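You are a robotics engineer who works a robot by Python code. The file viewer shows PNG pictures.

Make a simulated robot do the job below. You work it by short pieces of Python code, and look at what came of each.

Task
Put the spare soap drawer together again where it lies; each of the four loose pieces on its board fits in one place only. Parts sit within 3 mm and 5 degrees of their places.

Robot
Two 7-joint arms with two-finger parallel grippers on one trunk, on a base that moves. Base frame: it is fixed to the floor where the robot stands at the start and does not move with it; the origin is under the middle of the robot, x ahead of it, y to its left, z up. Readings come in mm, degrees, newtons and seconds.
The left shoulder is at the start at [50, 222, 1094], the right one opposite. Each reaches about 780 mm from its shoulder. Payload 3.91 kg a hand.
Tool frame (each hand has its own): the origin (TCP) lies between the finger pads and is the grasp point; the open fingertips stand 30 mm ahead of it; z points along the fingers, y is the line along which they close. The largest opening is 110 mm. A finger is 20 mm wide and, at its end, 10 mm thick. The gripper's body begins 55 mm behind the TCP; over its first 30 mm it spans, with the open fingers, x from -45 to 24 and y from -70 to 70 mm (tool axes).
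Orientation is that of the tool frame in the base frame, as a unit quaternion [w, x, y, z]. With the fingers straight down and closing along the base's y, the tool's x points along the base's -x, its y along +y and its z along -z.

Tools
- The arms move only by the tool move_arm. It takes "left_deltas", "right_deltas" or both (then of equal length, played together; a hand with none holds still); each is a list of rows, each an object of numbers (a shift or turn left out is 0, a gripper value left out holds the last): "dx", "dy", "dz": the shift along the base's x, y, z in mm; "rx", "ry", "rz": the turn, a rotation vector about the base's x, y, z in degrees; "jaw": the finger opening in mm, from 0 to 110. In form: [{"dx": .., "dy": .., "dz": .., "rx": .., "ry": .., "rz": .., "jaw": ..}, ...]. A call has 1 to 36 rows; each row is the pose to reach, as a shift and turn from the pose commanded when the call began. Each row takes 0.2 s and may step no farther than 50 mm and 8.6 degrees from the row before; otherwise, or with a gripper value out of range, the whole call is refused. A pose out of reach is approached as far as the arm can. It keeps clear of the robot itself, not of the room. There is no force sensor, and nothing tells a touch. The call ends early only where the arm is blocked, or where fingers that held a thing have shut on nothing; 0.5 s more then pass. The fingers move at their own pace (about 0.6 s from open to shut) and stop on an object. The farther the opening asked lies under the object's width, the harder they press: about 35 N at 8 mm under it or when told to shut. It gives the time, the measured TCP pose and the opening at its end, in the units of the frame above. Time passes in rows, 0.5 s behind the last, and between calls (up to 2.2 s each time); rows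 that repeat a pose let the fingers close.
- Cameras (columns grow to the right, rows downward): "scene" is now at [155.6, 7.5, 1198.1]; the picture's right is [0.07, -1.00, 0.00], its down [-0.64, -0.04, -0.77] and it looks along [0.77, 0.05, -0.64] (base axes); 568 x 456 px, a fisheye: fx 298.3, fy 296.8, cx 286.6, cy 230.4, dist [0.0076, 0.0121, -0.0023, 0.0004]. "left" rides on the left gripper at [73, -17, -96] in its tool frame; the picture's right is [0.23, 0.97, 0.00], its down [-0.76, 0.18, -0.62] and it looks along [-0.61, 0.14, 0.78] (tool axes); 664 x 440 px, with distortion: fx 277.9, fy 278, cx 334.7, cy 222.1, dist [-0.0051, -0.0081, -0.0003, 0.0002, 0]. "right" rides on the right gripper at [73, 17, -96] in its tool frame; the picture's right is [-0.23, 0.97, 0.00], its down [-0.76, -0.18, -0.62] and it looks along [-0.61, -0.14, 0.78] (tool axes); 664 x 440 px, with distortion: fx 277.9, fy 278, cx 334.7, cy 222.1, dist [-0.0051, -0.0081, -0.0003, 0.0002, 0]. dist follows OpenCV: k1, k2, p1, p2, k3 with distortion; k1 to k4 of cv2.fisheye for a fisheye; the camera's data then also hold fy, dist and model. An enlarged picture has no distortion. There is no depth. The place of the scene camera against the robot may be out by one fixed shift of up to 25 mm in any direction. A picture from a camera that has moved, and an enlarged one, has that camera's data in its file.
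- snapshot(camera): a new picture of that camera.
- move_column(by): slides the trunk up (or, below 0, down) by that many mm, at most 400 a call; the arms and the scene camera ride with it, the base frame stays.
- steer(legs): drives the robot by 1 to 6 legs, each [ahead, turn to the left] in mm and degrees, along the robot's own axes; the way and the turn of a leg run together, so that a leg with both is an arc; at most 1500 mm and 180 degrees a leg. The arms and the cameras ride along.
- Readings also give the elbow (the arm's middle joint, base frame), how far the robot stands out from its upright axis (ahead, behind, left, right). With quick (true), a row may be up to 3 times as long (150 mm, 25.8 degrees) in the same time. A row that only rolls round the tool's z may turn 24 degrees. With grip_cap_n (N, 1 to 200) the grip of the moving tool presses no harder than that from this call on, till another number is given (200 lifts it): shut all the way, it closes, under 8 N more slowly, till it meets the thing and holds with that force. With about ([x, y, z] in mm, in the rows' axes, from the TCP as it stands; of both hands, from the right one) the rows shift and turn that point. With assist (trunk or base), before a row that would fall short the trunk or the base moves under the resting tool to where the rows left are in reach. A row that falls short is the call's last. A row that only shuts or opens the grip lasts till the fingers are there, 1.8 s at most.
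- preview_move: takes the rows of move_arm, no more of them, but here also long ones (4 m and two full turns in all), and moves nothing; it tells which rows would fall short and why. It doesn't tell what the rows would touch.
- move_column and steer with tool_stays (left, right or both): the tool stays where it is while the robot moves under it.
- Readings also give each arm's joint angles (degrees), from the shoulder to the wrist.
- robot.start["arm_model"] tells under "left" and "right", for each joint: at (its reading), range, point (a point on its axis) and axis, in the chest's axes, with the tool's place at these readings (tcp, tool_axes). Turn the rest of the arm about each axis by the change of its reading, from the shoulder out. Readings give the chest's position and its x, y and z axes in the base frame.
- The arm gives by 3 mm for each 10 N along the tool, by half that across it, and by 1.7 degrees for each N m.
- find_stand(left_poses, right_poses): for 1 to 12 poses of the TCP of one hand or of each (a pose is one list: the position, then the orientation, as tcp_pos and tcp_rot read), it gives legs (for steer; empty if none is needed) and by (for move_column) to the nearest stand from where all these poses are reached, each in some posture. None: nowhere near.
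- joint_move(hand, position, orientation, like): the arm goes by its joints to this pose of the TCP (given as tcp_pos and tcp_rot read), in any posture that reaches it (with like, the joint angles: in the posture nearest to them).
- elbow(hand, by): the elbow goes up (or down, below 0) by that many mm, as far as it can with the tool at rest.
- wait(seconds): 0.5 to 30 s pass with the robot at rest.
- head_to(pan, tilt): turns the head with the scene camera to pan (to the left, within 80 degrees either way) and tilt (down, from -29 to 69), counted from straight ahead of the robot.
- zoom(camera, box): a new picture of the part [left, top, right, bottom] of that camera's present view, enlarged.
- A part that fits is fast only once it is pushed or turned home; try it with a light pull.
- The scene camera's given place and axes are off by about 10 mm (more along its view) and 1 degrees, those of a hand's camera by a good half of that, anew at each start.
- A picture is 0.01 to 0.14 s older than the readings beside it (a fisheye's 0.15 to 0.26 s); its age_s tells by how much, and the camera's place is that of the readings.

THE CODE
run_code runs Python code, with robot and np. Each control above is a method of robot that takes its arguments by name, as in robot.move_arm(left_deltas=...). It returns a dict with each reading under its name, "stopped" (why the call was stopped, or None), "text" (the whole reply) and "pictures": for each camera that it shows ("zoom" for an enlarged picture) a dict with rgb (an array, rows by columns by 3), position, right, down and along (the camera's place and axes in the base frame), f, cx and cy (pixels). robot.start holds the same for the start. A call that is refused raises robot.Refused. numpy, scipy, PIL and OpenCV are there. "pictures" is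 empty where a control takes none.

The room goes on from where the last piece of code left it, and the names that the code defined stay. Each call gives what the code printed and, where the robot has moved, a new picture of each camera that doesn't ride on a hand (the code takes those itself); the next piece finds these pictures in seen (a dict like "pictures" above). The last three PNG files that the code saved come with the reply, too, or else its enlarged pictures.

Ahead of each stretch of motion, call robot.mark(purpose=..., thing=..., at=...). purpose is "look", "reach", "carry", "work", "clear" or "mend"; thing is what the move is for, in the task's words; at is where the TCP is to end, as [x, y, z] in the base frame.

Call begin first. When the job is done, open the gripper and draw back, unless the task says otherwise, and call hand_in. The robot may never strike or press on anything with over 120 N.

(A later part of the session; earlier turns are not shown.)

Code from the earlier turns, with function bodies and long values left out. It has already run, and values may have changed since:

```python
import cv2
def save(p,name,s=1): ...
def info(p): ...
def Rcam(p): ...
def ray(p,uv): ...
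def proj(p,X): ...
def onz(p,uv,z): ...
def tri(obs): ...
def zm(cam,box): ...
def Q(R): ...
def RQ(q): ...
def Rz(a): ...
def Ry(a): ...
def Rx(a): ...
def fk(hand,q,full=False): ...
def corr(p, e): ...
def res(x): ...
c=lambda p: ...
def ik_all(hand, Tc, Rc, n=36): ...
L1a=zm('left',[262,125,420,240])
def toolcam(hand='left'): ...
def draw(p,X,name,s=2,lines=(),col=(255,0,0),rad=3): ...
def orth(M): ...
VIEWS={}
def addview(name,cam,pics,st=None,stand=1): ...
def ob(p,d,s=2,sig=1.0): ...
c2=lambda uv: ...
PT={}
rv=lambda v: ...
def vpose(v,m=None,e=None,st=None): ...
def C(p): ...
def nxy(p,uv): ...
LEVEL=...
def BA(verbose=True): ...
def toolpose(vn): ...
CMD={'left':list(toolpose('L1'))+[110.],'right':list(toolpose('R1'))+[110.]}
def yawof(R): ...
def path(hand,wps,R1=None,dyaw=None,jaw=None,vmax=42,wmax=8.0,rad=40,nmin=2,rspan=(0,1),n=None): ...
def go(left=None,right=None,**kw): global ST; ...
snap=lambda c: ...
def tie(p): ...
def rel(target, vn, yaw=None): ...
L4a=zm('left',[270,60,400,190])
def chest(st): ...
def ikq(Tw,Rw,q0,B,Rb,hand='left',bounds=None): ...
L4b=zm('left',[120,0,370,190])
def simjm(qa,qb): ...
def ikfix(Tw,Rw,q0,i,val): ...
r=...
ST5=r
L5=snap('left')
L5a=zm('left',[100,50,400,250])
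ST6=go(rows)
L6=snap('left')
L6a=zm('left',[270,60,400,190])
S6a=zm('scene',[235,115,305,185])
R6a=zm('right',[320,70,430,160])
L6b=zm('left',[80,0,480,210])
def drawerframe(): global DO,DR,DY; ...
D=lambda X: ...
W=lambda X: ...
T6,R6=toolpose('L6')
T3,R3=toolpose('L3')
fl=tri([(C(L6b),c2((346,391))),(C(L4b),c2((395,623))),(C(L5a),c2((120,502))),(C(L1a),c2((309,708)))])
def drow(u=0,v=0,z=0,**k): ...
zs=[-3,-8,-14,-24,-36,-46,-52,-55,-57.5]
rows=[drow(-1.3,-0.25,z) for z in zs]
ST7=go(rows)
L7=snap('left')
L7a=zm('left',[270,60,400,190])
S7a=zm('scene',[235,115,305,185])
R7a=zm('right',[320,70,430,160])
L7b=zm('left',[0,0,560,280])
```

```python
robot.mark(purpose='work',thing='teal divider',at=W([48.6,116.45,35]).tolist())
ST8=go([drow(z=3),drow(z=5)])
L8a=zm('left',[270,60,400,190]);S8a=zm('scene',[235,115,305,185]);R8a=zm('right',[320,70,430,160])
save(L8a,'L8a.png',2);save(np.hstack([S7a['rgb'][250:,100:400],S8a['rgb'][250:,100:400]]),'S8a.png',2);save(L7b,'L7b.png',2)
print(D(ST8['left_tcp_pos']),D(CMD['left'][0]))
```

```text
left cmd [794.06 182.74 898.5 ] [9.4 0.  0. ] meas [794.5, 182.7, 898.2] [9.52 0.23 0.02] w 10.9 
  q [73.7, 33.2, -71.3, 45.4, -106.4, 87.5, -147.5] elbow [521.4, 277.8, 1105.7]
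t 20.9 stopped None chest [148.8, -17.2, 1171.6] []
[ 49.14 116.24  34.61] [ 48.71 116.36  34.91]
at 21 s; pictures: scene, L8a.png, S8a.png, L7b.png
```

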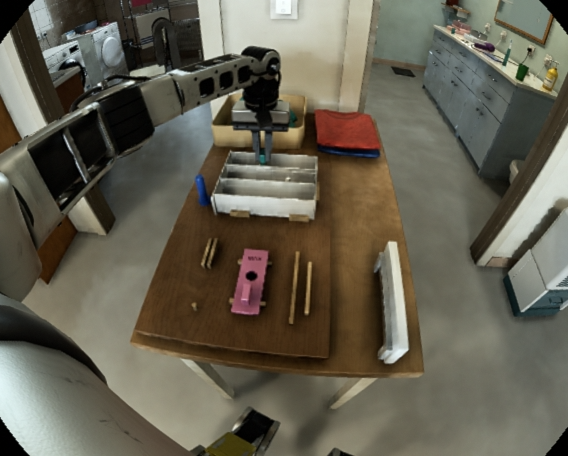

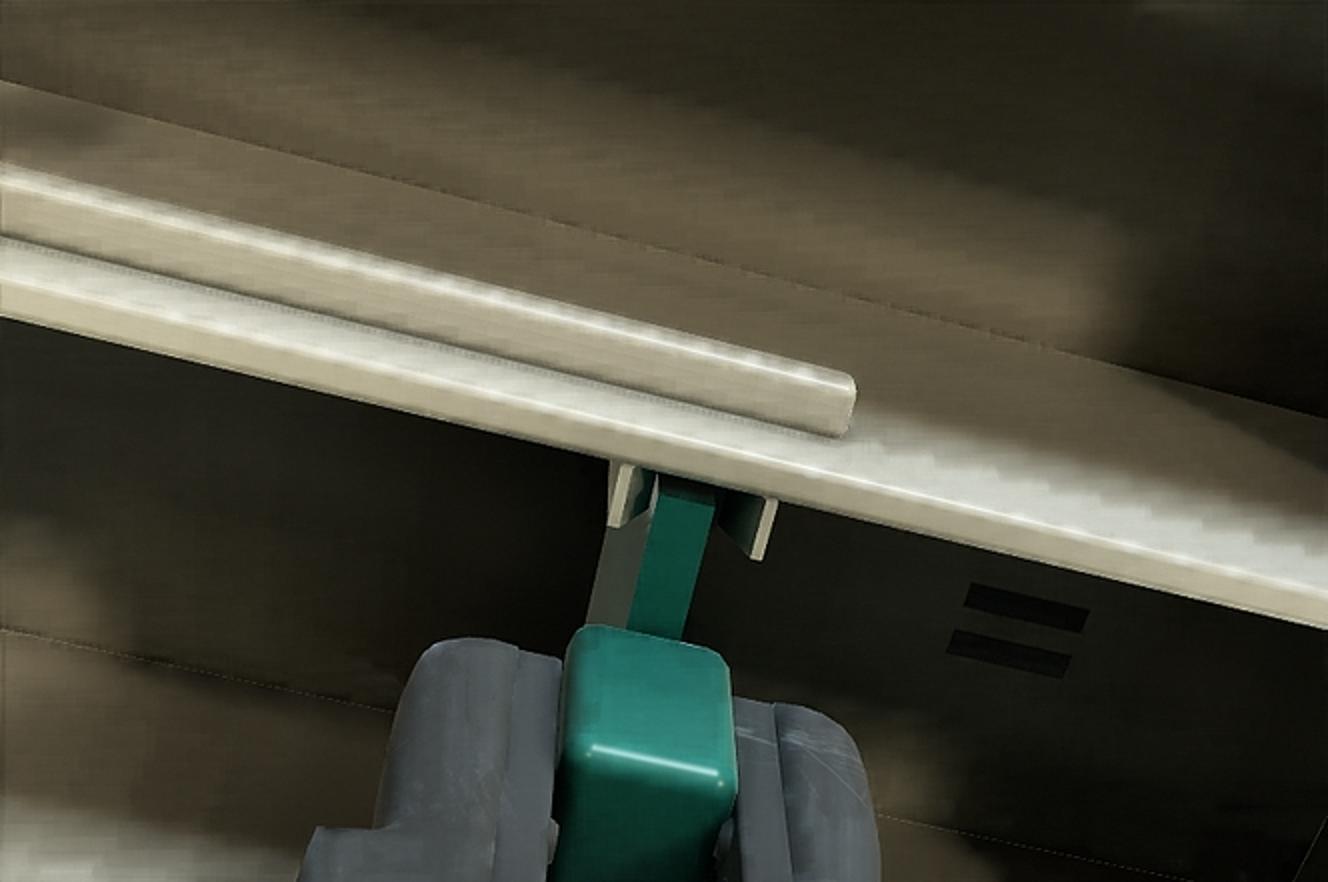

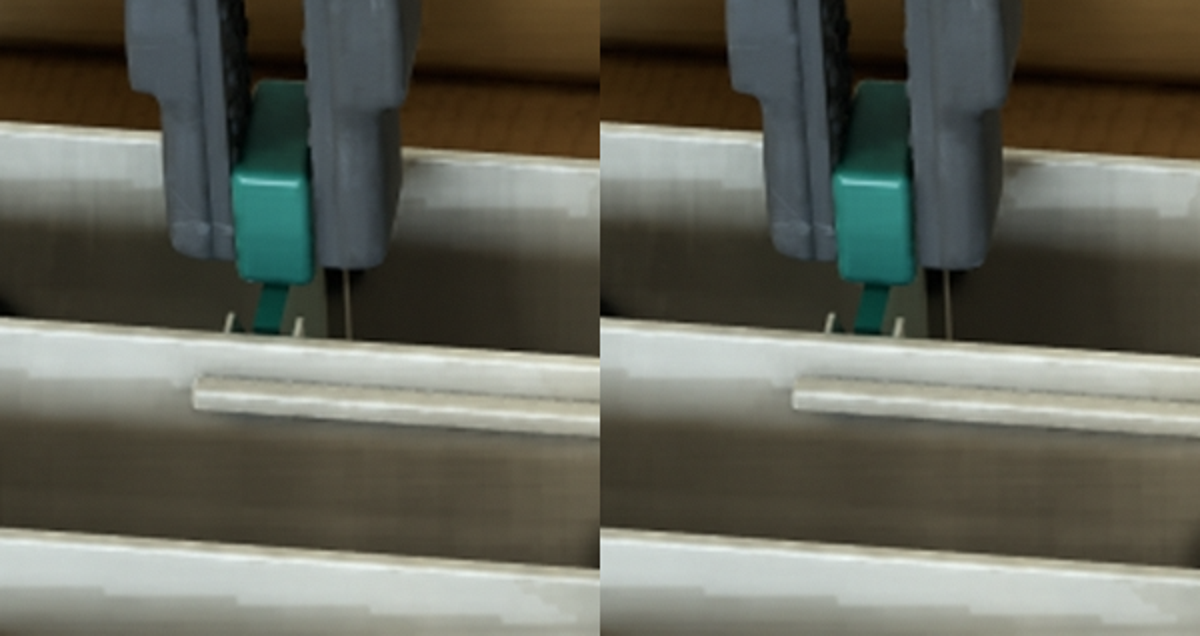

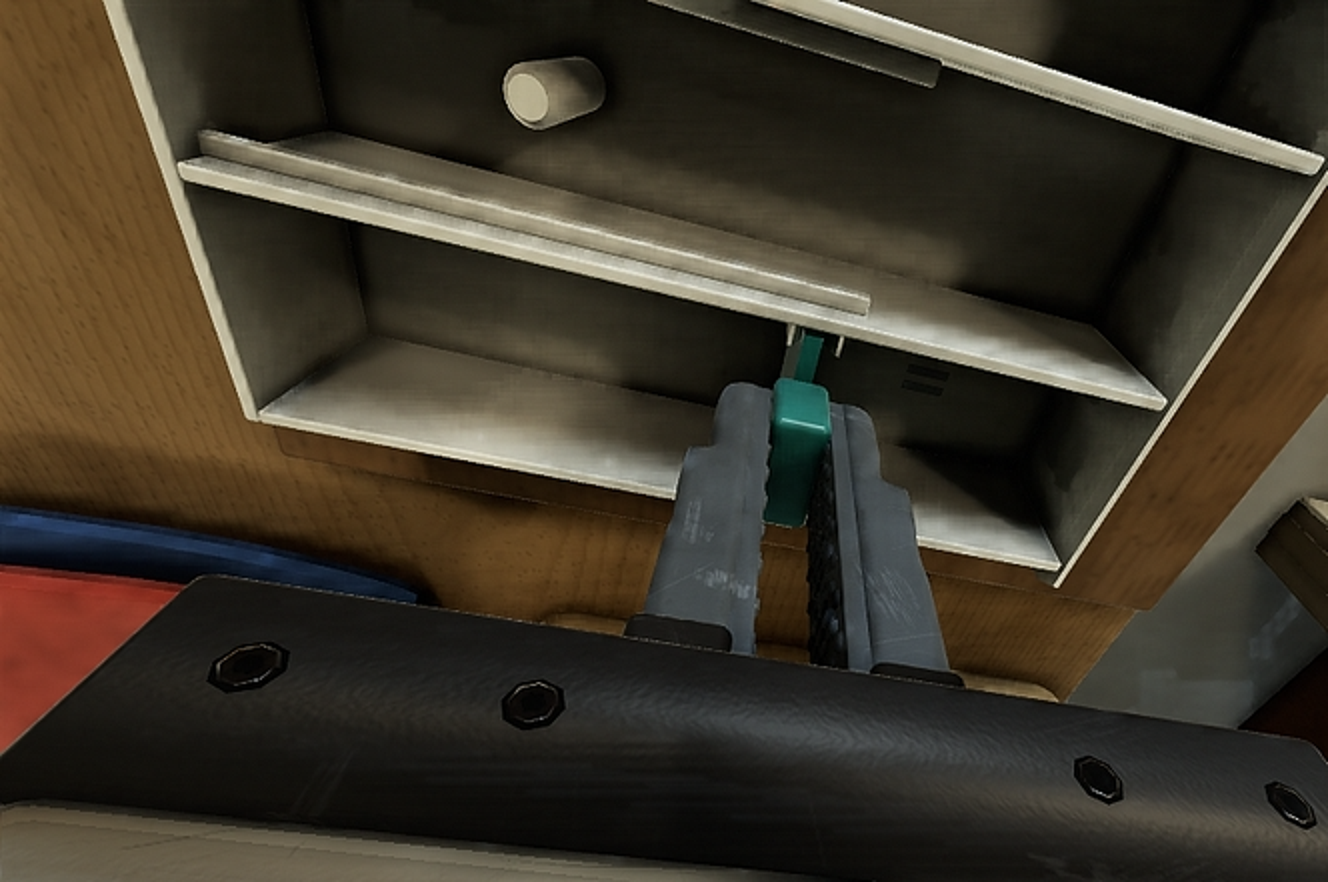

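```python
addview('L7','left',[L7,L7a,L7b],ST7)
ob(L7b,dict(w3R=(179,171),dFR=(246,419),pipe=(528,97),w3L=(1164,405),w4L=(1058,569),w4R=(260,417),w2L=(1320,166)))
ob(L7a,dict(ribNR=(614,528),ribNL=(755,561),ledgeF=(842,441)),2,1.5)
BA(False);drawerframe()
T7,R7=toolpose('L7');print(VIEWS['L7']['e'],'tcp',D(T7),yawof(R7))
T3,R3=toolpose('L3');print('plate below tcp',T3[2]-PT['wbL'][2],'bottom',D(T7)[2]-(T3[2]-PT['wbL'][2]),'board',D(PT['wbL']))
fl=tri([(C(L6b),c2((346,391))),(C(L4b),c2((395,623))),(C(L5a),c2((120,502))),(C(L7b),c2((374,335)))]);print('floor',D(fl[0]),fl[1])
fl=tri([(C(L6a),c2((1173,672))),(C(L4a),c2((1170,471))),(C(L7b),c2((1094,325)))]);print('floor',D(fl[0]),fl[1])
print(L7a['position'],L8a['position'],ST7['text'],ST8['text'])
```

```text
[-0.05 -0.42 -0.04 -0.01  0.01  0.01] tcp [ 49.15 116.09  32.92] [9.48 0.03 0.06]
plate below tcp 79.57746649559135 bottom -46.65705962449101 board [-83.19 200.06 -49.39]
floor [ 72.05   0.05 -47.23] [0.2, 0.2, 1.1, 0.6]
floor [ -6.16 134.05  96.95] [19.4, 17.4, 14.3]
[725.3 154.5 992.8] [726.6 153.7 992.6] t: 20.3
left_tcp_pos: [794.8, 183.0, 896.4]
left_tcp_rot: [-0.001, -0.083, 0.997, 0.0]
left_width: 10.9
left_joint angles: [73.6, 33.3, -71.2, 45.6, -106.4, 87.4, -147.4]
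left_elbow: [521.4, 277.8, 1105.7]
right_tcp_pos: [529.1, -319.0, 1150.0]
right_tcp_rot: [0.098, -0.031, 0.895, 0.434]
right_width: 110.3
right_joint angles: [79.9, 62.8, -59.0, 94.7, -48.0, 83.1, -160.0]
right_elbow: [240.7, -531.6, 1159.9]
left joints allow a turn about the tool's z of: [20.0, -320.0]
trunk travel left (down, up): [-416.0, 67.0]
robot x, y, heading: [150.5, -14.4, -12.7]
stands out: [633.0, 293.0, 435.0, 547.0]
chest position: [148.3, -17.3, 1171.9]
chest axes: [[0.9756, -0.2194, 0.0008], [0.2194, 0.9756, 0.0004], [-0.0009, -0.0002, 1.0]]
head pan, tilt: [27.9, 50.1] t: 20.9
left_tcp_pos: [794.5, 182.7, 898.2]
left_tcp_rot: [-0.002, -0.083, 0.997, 0.0]
left_width: 10.9
left_joint angles: [73.7, 33.2, -71.3, 45.4, -106.4, 87.5, -147.5]
left_elbow: [521.4, 277.8, 1105.7]
right_tcp_pos: [529.4, -319.0, 1149.5]
right_tcp_rot: [0.098, -0.03, 0.895, 0.434]
right_width: 110.3
right_joint angles: [79.9, 62.8, -59.0, 94.7, -48.0, 83.1, -160.0]
right_elbow: [240.5, -529.0, 1154.5]
left joints allow a turn about the tool's z of: [20.0, -320.0]
trunk travel left (down, up): [-416.0, 67.0]
robot x, y, heading: [150.5, -14.4, -12.7]
stands out: [634.0, 293.0, 435.0, 547.0]
chest position: [148.8, -17.2, 1171.6]
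chest axes: [[0.9756, -0.2195, 0.0003], [0.2195, 0.9756, 0.0001], [-0.0003, -0.0001, 1.0]]
head pan, tilt: [27.9, 50.1]
at 21 s; pictures: none, as the robot has not moved
```

```python
ST9=go([drow(z=2)])
L9a=zm('left',[270,60,400,190]);S9a=zm('scene',[235,115,305,185]);R9a=zm('right',[320,70,430,160])
def shift(p,q,box):
    x0,y0,x1,y1=box;g=lambda p:cv2.cvtColor(p['rgb'],cv2.COLOR_RGB2GRAY).astype(np.float32)
    A=g(p)[y0:y1,x0:x1];m=25;xa,ya=max(0,x0-m),max(0,y0-m);Bm=g(q)[ya:y1+m,xa:x1+m]
    r=cv2.matchTemplate(Bm,A,cv2.TM_CCOEFF_NORMED);_,mx,_,(i,j)=cv2.minMaxLoc(r)
    sub=lambda a,b,c:0.5*(a-c)/(a-2*b+c)
    try: return round(float(i+sub(*r[j,i-1:i+2])+xa-x0),2),round(float(j+sub(*r[j-1:j+2,i])+ya-y0),2),round(mx,2)
    except Exception: return i+xa-x0,j+ya-y0,mx
print('drawer in hand cam',shift(L7a,L9a,(380,160,460,240)),'teal in scene',shift(S7a,S9a,(205,330,275,395)),'drawer in scene',shift(S7a,S9a,(180,430,260,470)),shift(S7a,S9a,(390,490,450,550)),'basket',shift(S7a,S9a,(440,230,540,310)))
save(L9a,'L9a.png',2)
```

```text
left cmd [794.06 182.74 900.5 ] [9.4 0.  0. ] meas [794.0, 182.4, 899.4] [9.52 0.11 0.01] w 10.9 
  q [73.9, 33.5, -71.2, 46.0, -106.3, 87.7, -147.2] elbow [524.2, 280.8, 1106.5]
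t 21.5 stopped None chest [149.5, -16.4, 1172.6] []
drawer in hand cam (-5.35, -6.88, 0.99) teal in scene (-3.07, -4.34, 0.97) drawer in scene (-0.35, -1.22, 0.99) (-0.06, -1.21, 0.99) basket (-0.29, -0.39, 1.0)
at 22 s; pictures: scene, L9a.png
```

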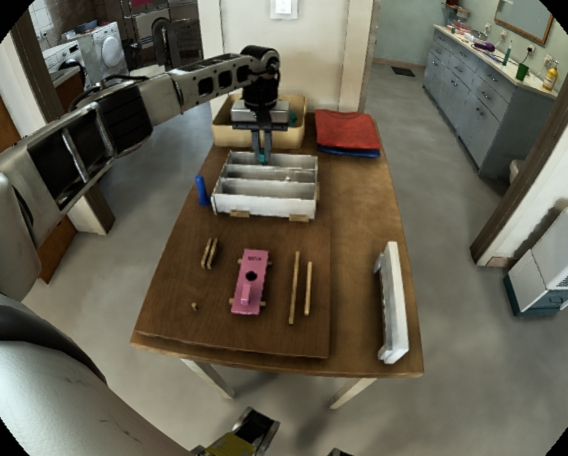

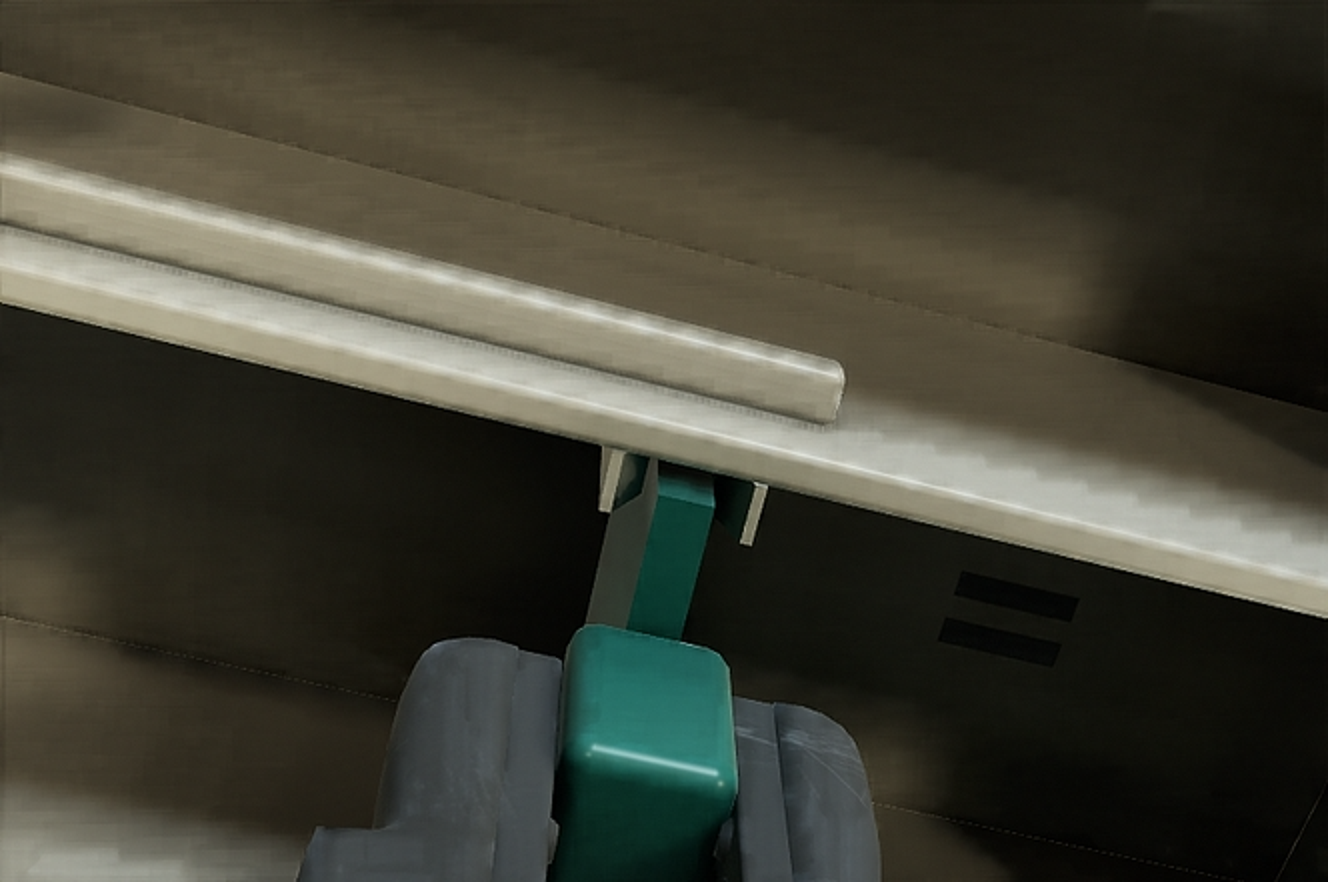

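```python
robot.mark(purpose='work',thing='teal divider',at=W([48.6,116.45,32.5]).tolist())
ST10=go([drow(z=-5),drow(z=-9),drow(z=-12)])
L10a=zm('left',[270,60,400,190]);S10a=zm('scene',[235,115,305,185]);R10a=zm('right',[320,70,430,160])
print(D(ST10['left_tcp_pos']),D(CMD['left'][0]))
print('drawer in hand cam',shift(L7a,L10a,(380,160,460,240)),'teal in hand',shift(L7a,L10a,(290,300,360,400)),'teal in scene',shift(S7a,S10a,(205,330,275,395)),'drawer in scene',shift(S7a,S10a,(180,430,260,470)),shift(S7a,S10a,(390,490,450,550)),'basket',shift(S7a,S10a,(440,230,540,310)))
print('8: drawer in hand cam',shift(L7a,L8a,(380,160,460,240)),'teal in scene',shift(S7a,S8a,(205,330,275,395)),'drawer in scene',shift(S7a,S8a,(180,430,260,470)),shift(S7a,S8a,(390,490,450,550)),'basket',shift(S7a,S8a,(440,230,540,310)))
for q in (R6a,R8a,R9a,R10a): print('right: block',shift(R7a,q,(50,70,140,155)),shift(R7a,q,(55,250,100,380)),'drawer',shift(R7a,q,(200,230,240,270)),shift(R7a,q,(370,120,410,160)),'teal',shift(R7a,q,(310,240,365,280)))
save(L10a,'L10a.png',2)
```

```text
left cmd [794.06 182.74 888.5 ] [9.4 0.  0. ] meas [794.6, 183.4, 896.4] [9.52 0.   0.  ] w 10.9 
  q [73.6, 33.4, -71.3, 45.5, -106.3, 87.2, -147.5] elbow [523.6, 276.9, 1105.6]
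t 22.3 stopped None chest [147.8, -17.3, 1173.4] []
[ 49.27 116.7   32.79] [ 48.63 116.14  24.89]
drawer in hand cam (-6.83, 2.55, 0.99) teal in hand (-0.02, 0.01, 1.0) teal in scene (-3.26, 1.64, 0.97) drawer in scene (-0.09, 0.08, 1.0) (-0.06, -0.13, 1.0) basket (-0.02, 1.28, 1.0)
8: drawer in hand cam (0.72, -0.09, 0.99) teal in scene (0.53, 0.26, 0.98) drawer in scene (-0.24, 0.07, 1.0) (0.04, 0.01, 1.0) basket (-0.24, 0.52, 1.0)
right: block (0.72, -1.1, 0.99) (0.81, -0.72, 0.99) drawer (0.94, -1.06, 0.99) (1.07, -1.12, 0.99) teal (25, -16, 0.36860790848731995)
right: block (1.65, -0.01, 0.99) (1.32, -0.17, 0.98) drawer (1.33, 1.14, 0.98) (1.27, 0.89, 0.98) teal (1.34, 0.93, 0.98)
right: block (1.02, -0.67, 0.99) (0.85, -0.32, 0.98) drawer (0.9, -0.08, 1.0) (0.93, -0.08, 0.99) teal (6.07, 0.52, 0.95)
right: block (-0.28, 0.91, 0.99) (-0.79, 0.24, 0.98) drawer (-0.21, 1.0, 0.99) (-0.86, 1.51, 0.98) teal (-0.01, -0.86, 0.97)
at 22 s; pictures: scene, L10a.png
```

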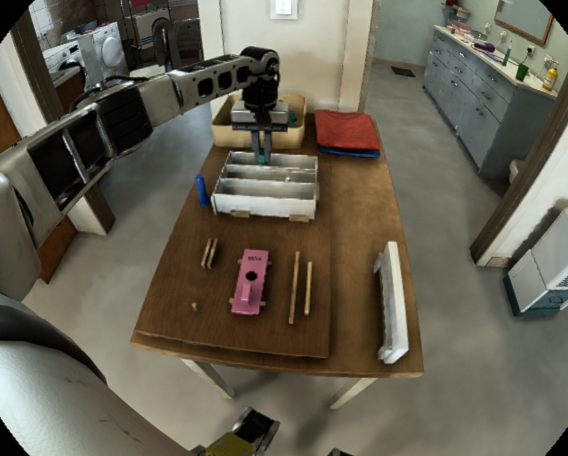

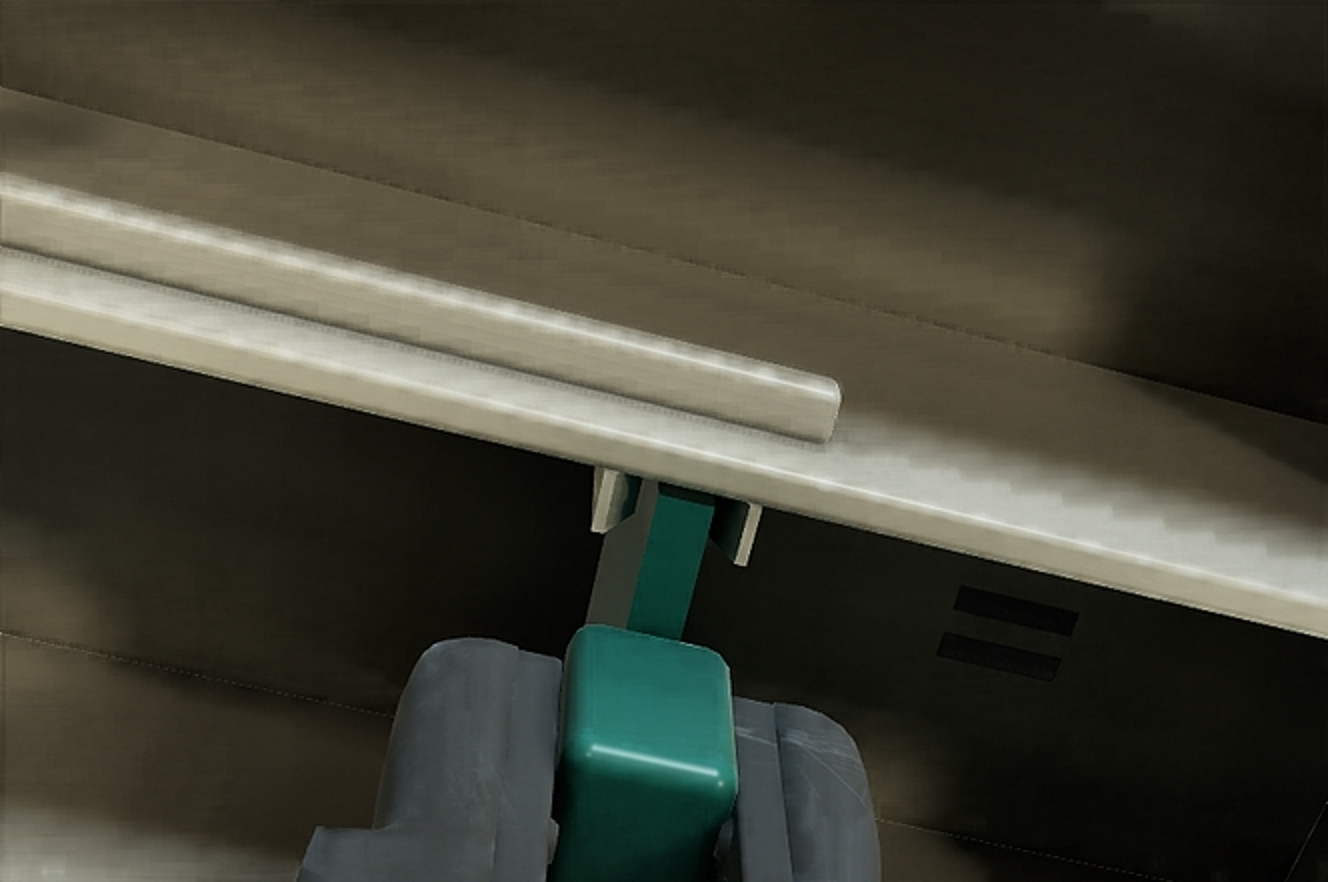

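```python
robot.mark(purpose='clear',thing='teal divider',at=[794,183,940])
P0=CMD['left'][0].copy()
pre=[dict(dz=7.),dict(dz=7.,jaw=38.)]
CMD['left'][0]=P0+[0,0,7];j=CMD['left'][2];CMD['left'][2]=38.
tgt=np.r_[PT['blue'][:2],896.]
rows=path('left',[[P0[0],P0[1],948],[tgt[0],tgt[1],948],tgt],rad=22,vmax=36)
CMD['left'][0]=P0;CMD['left'][2]=j
rows=[dict(r_,dz=r_['dz']+7) for r_ in rows]
print(len(rows),robot.preview_move(left_deltas=pre+rows)['text'])
print(np.array([[r_['dx'],r_['dy'],r_['dz']] for r_ in rows])+P0)
```

```text
9 every row is in reach
[[794.06 182.74 903.99]
 [793.94 182.85 929.47]
 [776.37 198.62 948.  ]
 [751.08 221.32 948.  ]
 [725.8  244.01 948.  ]
 [700.51 266.71 948.  ]
 [682.6  282.79 929.97]
 [682.45 282.92 904.49]
 [682.45 282.92 896.  ]]
at 22 s; pictures: scene
```

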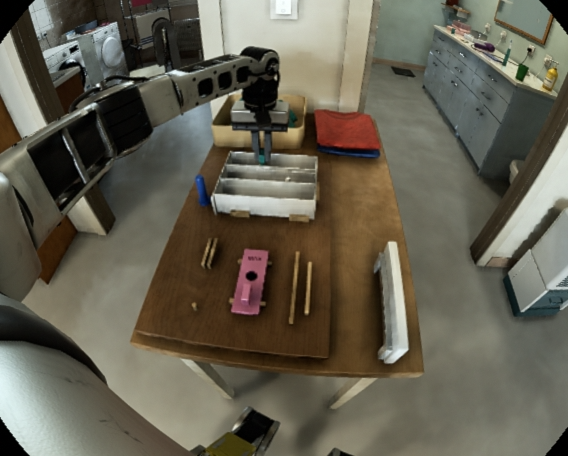

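```python
robot.mark(purpose='clear',thing='teal divider',at=[794,183,930])
r=go(pre+[dict(dz=17.),dict(dz=34.),dict(dz=42.)])
L11=snap('left');L11a=zm('left',[270,60,400,190])
robot.mark(purpose='reach',thing='blue siphon cap',at=tgt.tolist())
rows=path('left',[[770,205,950],[tgt[0],tgt[1],950],tgt],rad=22,vmax=30)
rows.append(dict(rows[-1],jaw=0))
ST12=go(rows)
L12=snap('left');L12a=zm('left',[240,70,420,240]);S12a=zm('scene',[165,145,245,225]);R12a=zm('right',[340,30,450,120])
save(L11a,'L11a.png',2);save(L12a,'L12a.png',2);save(S12a,'S12a.png',2)
```

```text
left cmd [794.06 182.74 930.5 ] [9.4 0.  0. ] meas [796.0, 181.8, 932.2] [ 9.52  0.01 -0.11] w 37.8 
  q [76.9, 34.5, -71.0, 48.2, -105.6, 91.3, -146.1] elbow [527.3, 279.7, 1122.8]
t 24.0 stopped None chest [151.0, -16.9, 1172.1] []
left cmd [682.45 282.92 896.  ] [9.4 0.  0. ] meas [683.0, 281.3, 895.5] [9.52 0.11 0.01] w 0.2 
  q [62.8, 65.4, -69.5, 86.3, -100.7, 84.9, -138.5] elbow [431.0, 416.6, 1113.7]
t 26.6 stopped None chest [151.0, -16.9, 1172.1] []
at 27 s; pictures: scene, L11a.png, L12a.png, S12a.png
```

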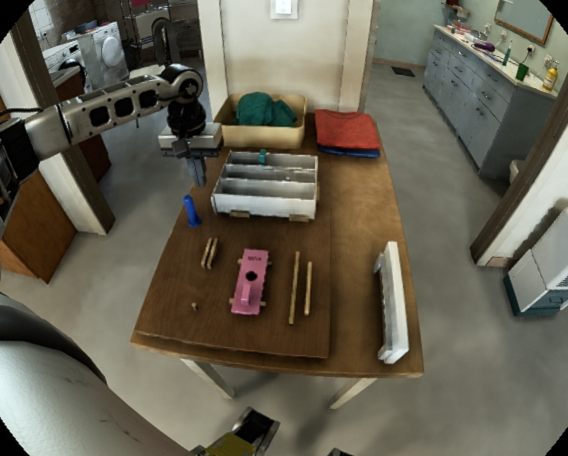

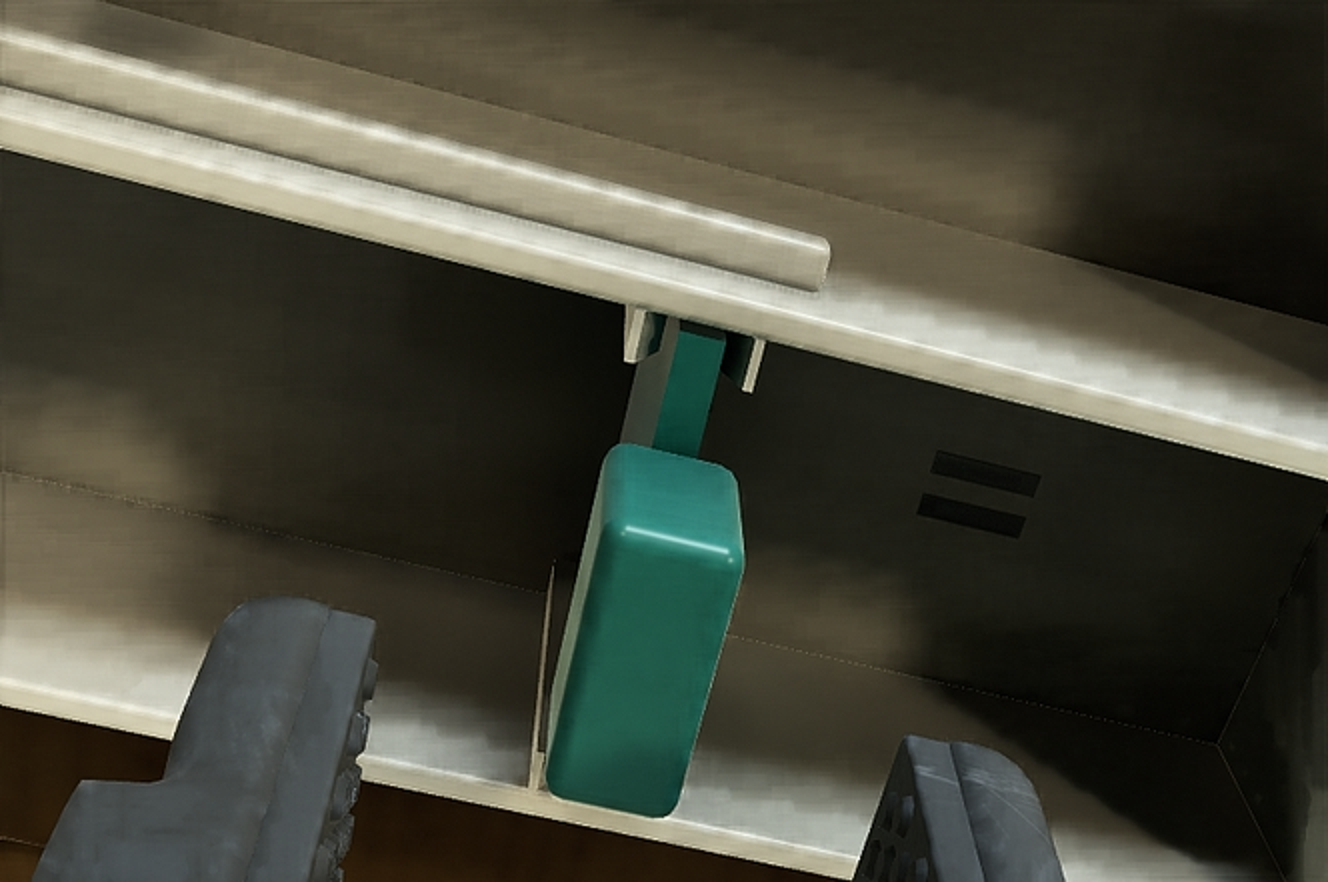

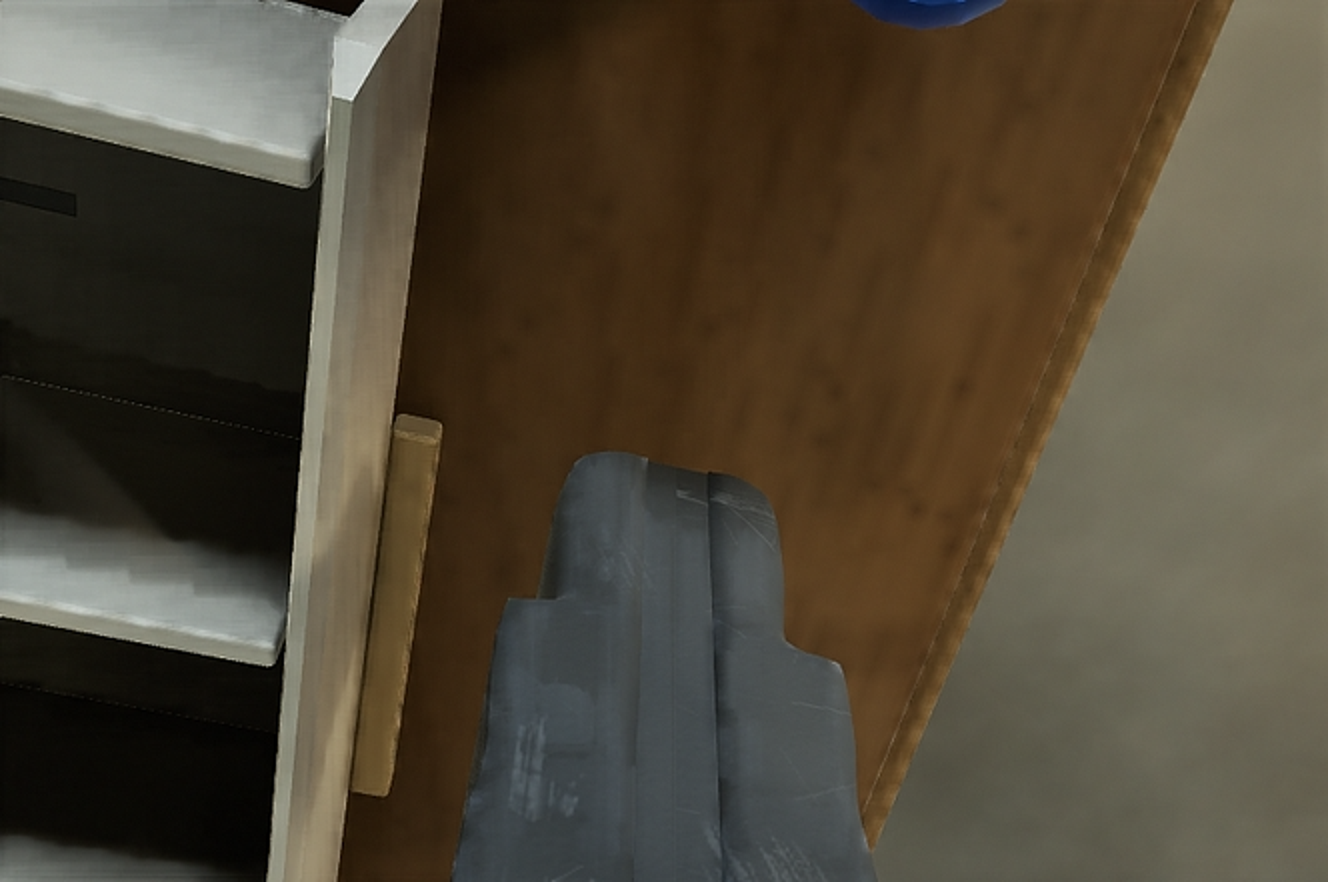

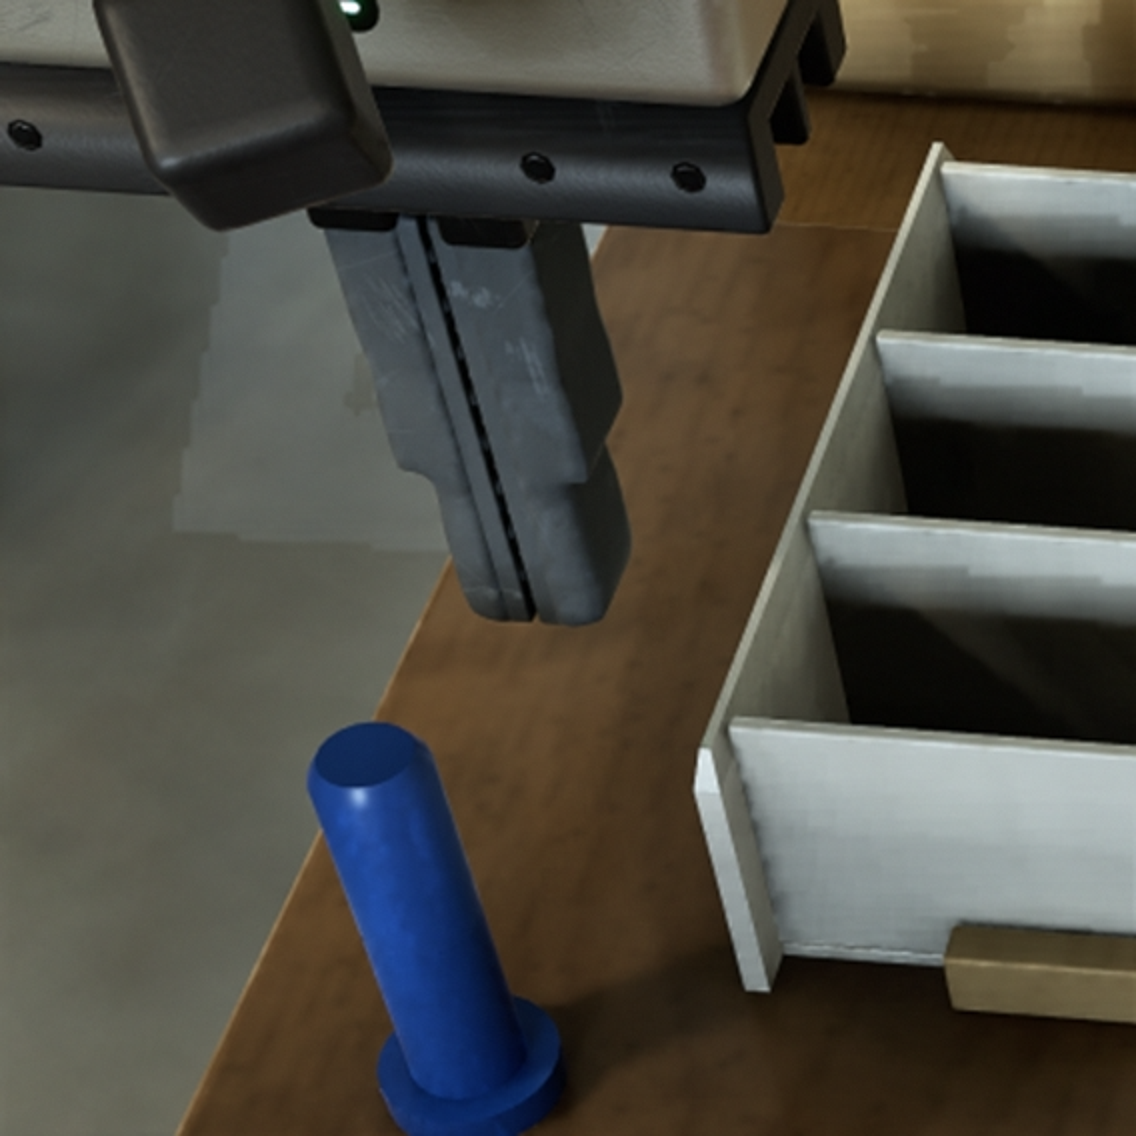

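```python
save(np.vstack([L11['rgb'][:260],L12['rgb'][:260]]),'L11_12.png',1.6)
L12b=zm('left',[250,0,450,130]);save(L12b,'L12b.png',2)
R12b=zm('right',[335,10,445,100]);save(R12b,'R12b.png',2)
print(ST12['text'])
```

```text
t: 26.6
left_tcp_pos: [683.0, 281.3, 895.5]
left_tcp_rot: [-0.001, -0.083, 0.997, 0.0]
left_width: 0.2
left_joint angles: [62.8, 65.4, -69.5, 86.3, -100.7, 84.9, -138.5]
left_elbow: [431.0, 416.6, 1113.7]
right_tcp_pos: [528.5, -319.4, 1149.4]
right_tcp_rot: [0.098, -0.03, 0.895, 0.434]
right_width: 110.3
right_joint angles: [79.9, 62.8, -59.0, 94.7, -48.0, 83.1, -160.0]
right_elbow: [237.1, -529.5, 1154.1]
left joints allow a turn about the tool's z of: [30.0, -310.0]
trunk travel left (down, up): [-416.0, 67.0]
robot x, y, heading: [150.5, -14.4, -12.7]
stands out: [503.0, 293.0, 547.0, 547.0]
chest position: [151.0, -16.9, 1172.1]
chest axes: [[0.9756, -0.2195, 0.0], [0.2195, 0.9756, 0.0], [0.0, 0.0, 1.0]]
head pan, tilt: [27.9, 50.1]
at 27 s; pictures: L11_12.png, L12b.png, R12b.png
```

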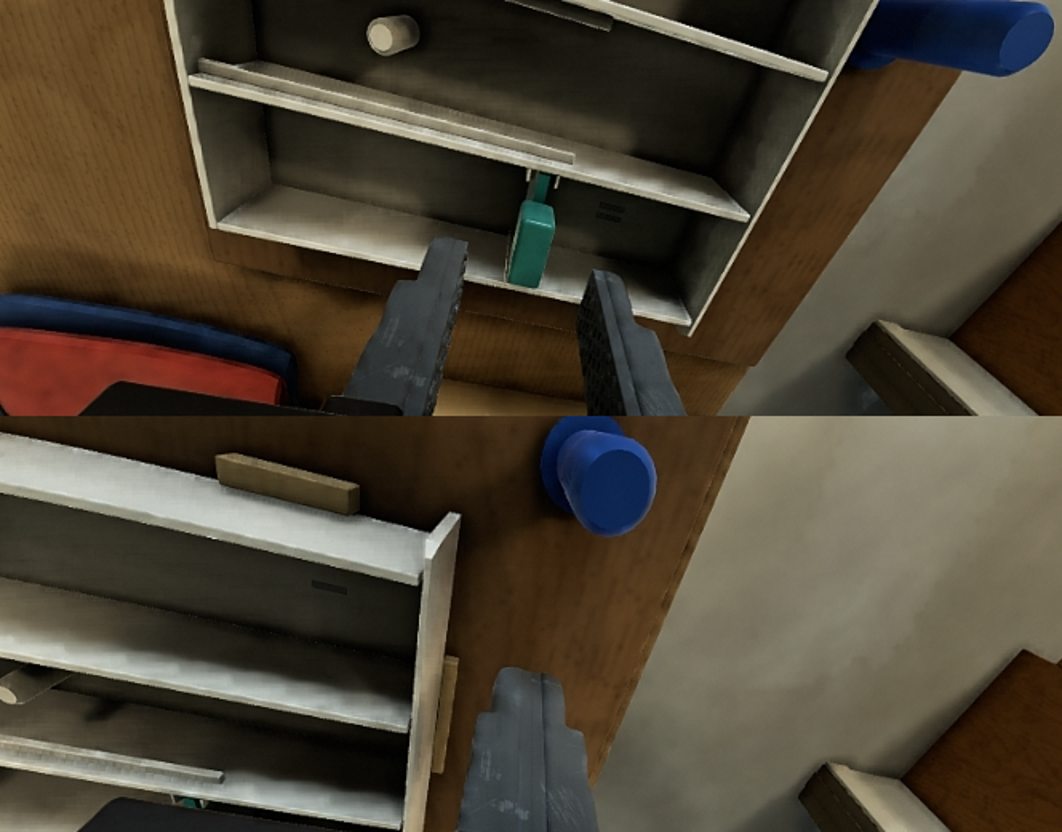

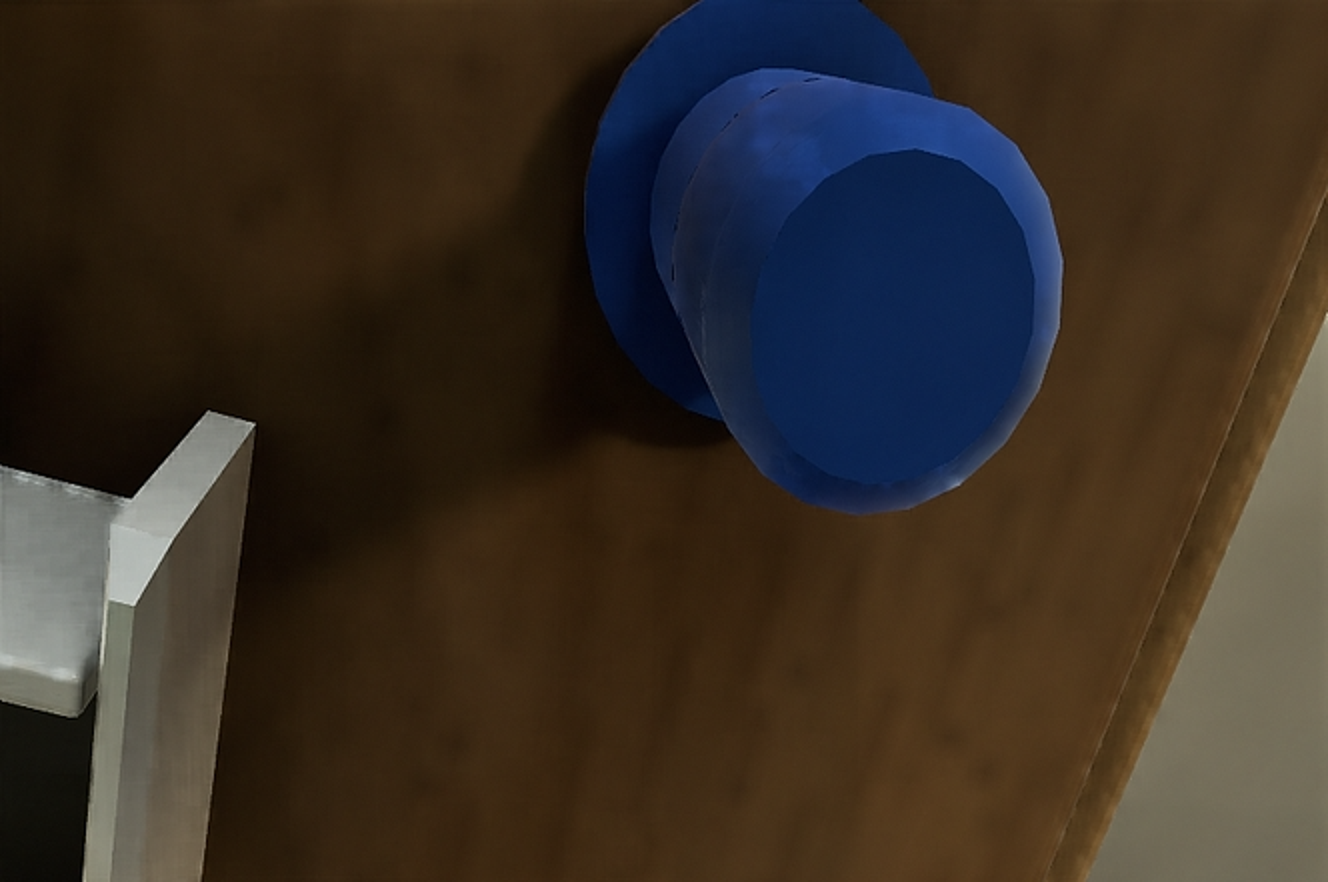

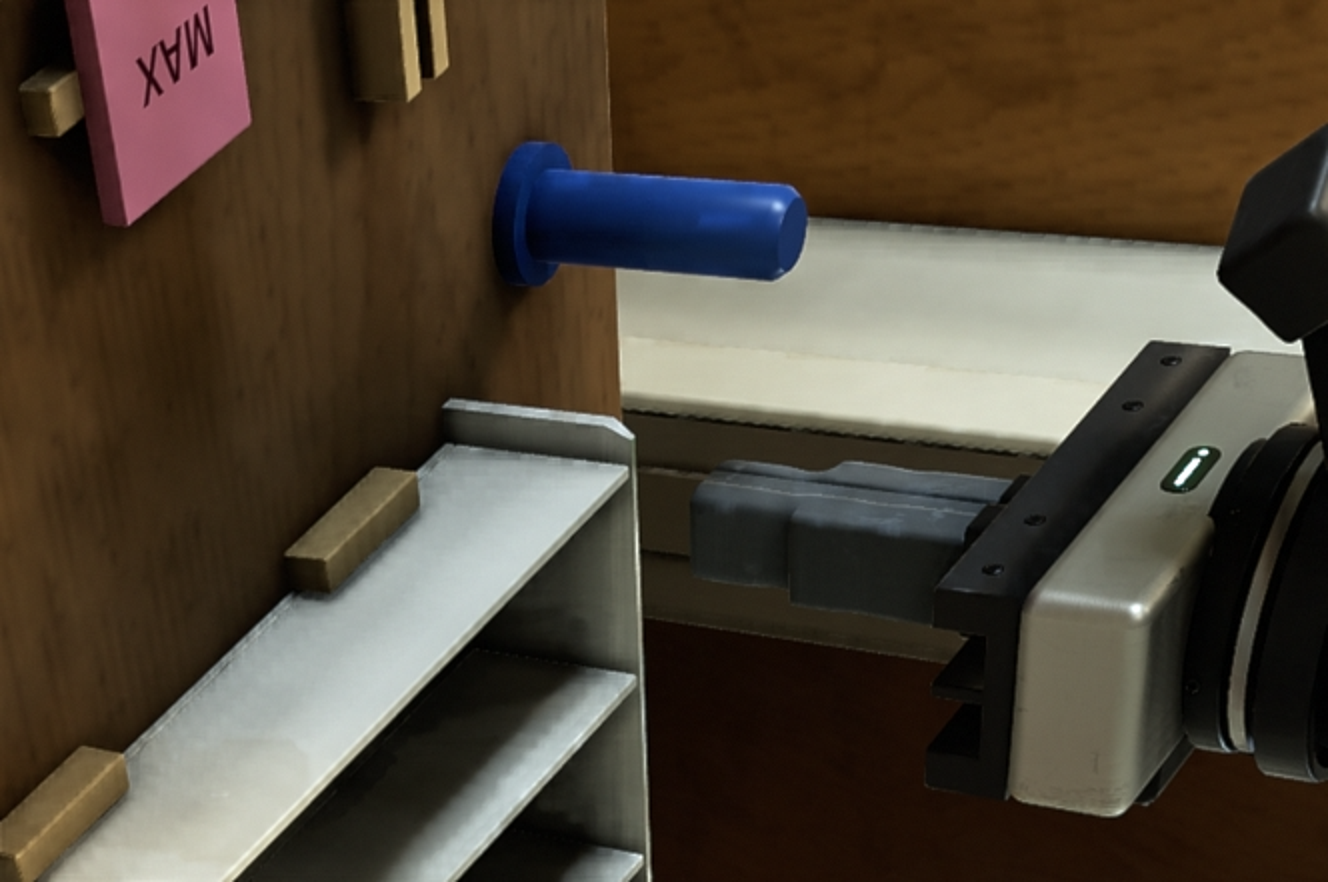

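```python
addview('L12','left',[L12,L12a,L12b],ST12)
ob(L12b,dict(wbL=(256,423),wbR=(209,410),wsL=(174,538),wsR=(112,524)),2,1.5)
ob(L12a,dict(w1L=(311,175),w2L=(274,658)),2,2)
L12c=zm('left',[0,0,330,260]);L12c['view']='L12'
ob(L12,dict(pipe=(6,694-416),ledgeF=(221,783-416),b1bR=(227,453-416),b1bL=(359,483-416)),1.6,1)
BA(False);drawerframe()
T12,R12=toolpose('L12');print(VIEWS['L12']['e'],T12,yawof(R12))
def ell(p,uvs,z):
    X=np.array([onz(C(p),c2(uv),z)[:2] for uv in uvs]);A=np.c_[2*X,np.ones(len(X))];s=np.linalg.lstsq(A,(X**2).sum(1),rcond=None)[0];return s[:2],np.sqrt(s[2]+s[0]**2+s[1]**2)
bc,br=ell(L12b,[(915,149),(1000,186),(1035,285),(1003,408),(910,483),(820,475),(752,345),(782,222)],PT['blue'][2]);print(bc,br,PT['blue'])
S12a['view']='S2';R12b['view']='R2'
print(tri([(C(L12b),c2((893,318))),(C(S12a),c2((367,754))),(C(R12b),c2((792,234)))]), D(np.r_[bc,883]),D(T12))
```

```text
[ 0.2  -0.04 -0.04 -0.   -0.02  0.02] [682.79 281.76 894.63] [9.49 0.09 0.1 ]
[620.9  276.68] 7.076706257067226 [682.42 282.95 883.65]
(array([620.69, 275.87, 885.6 ]), [0.3, 0.8, 0.7]) [-106.88  237.01   19.44] [-44.99 231.93  31.07]
at 27 s; pictures: 132_zoom.png
```

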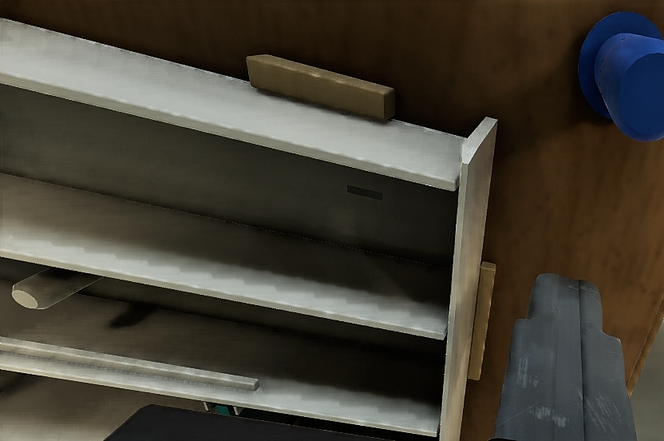

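```python
tgt=np.array([620.9,276.5,896.0]);d=D(tgt)-D(T12);print(d)
rows=[drow(-4,2.5,1.5,jaw=25),drow(-14,d[1],2,jaw=40),drow(-30,d[1],2),drow(-46,d[1],d[2]),drow(-57,d[1],d[2]),drow(*d)]
robot.mark(purpose='mend',thing='blue siphon cap',at=tgt.tolist())
ST13=go(rows)
L13=snap('left');L13a=zm('left',[240,80,420,250]);save(L13a,'L13a.png',2);save(L13,'L13.png',2)
```

```text
[-61.92   4.91   1.37]
left cmd [620.55 277.66 897.37] [9.4 0.  0. ] meas [620.9, 278.8, 896.9] [9.52 0.11 0.01] w 39.9 
  q [58.8, 75.3, -69.5, 103.3, -99.7, 82.3, -130.5] elbow [389.2, 446.0, 1129.5]
t 28.3 stopped None chest [151.1, -16.9, 1172.1] []
at 28 s; pictures: scene, L13a.png, L13.png
```

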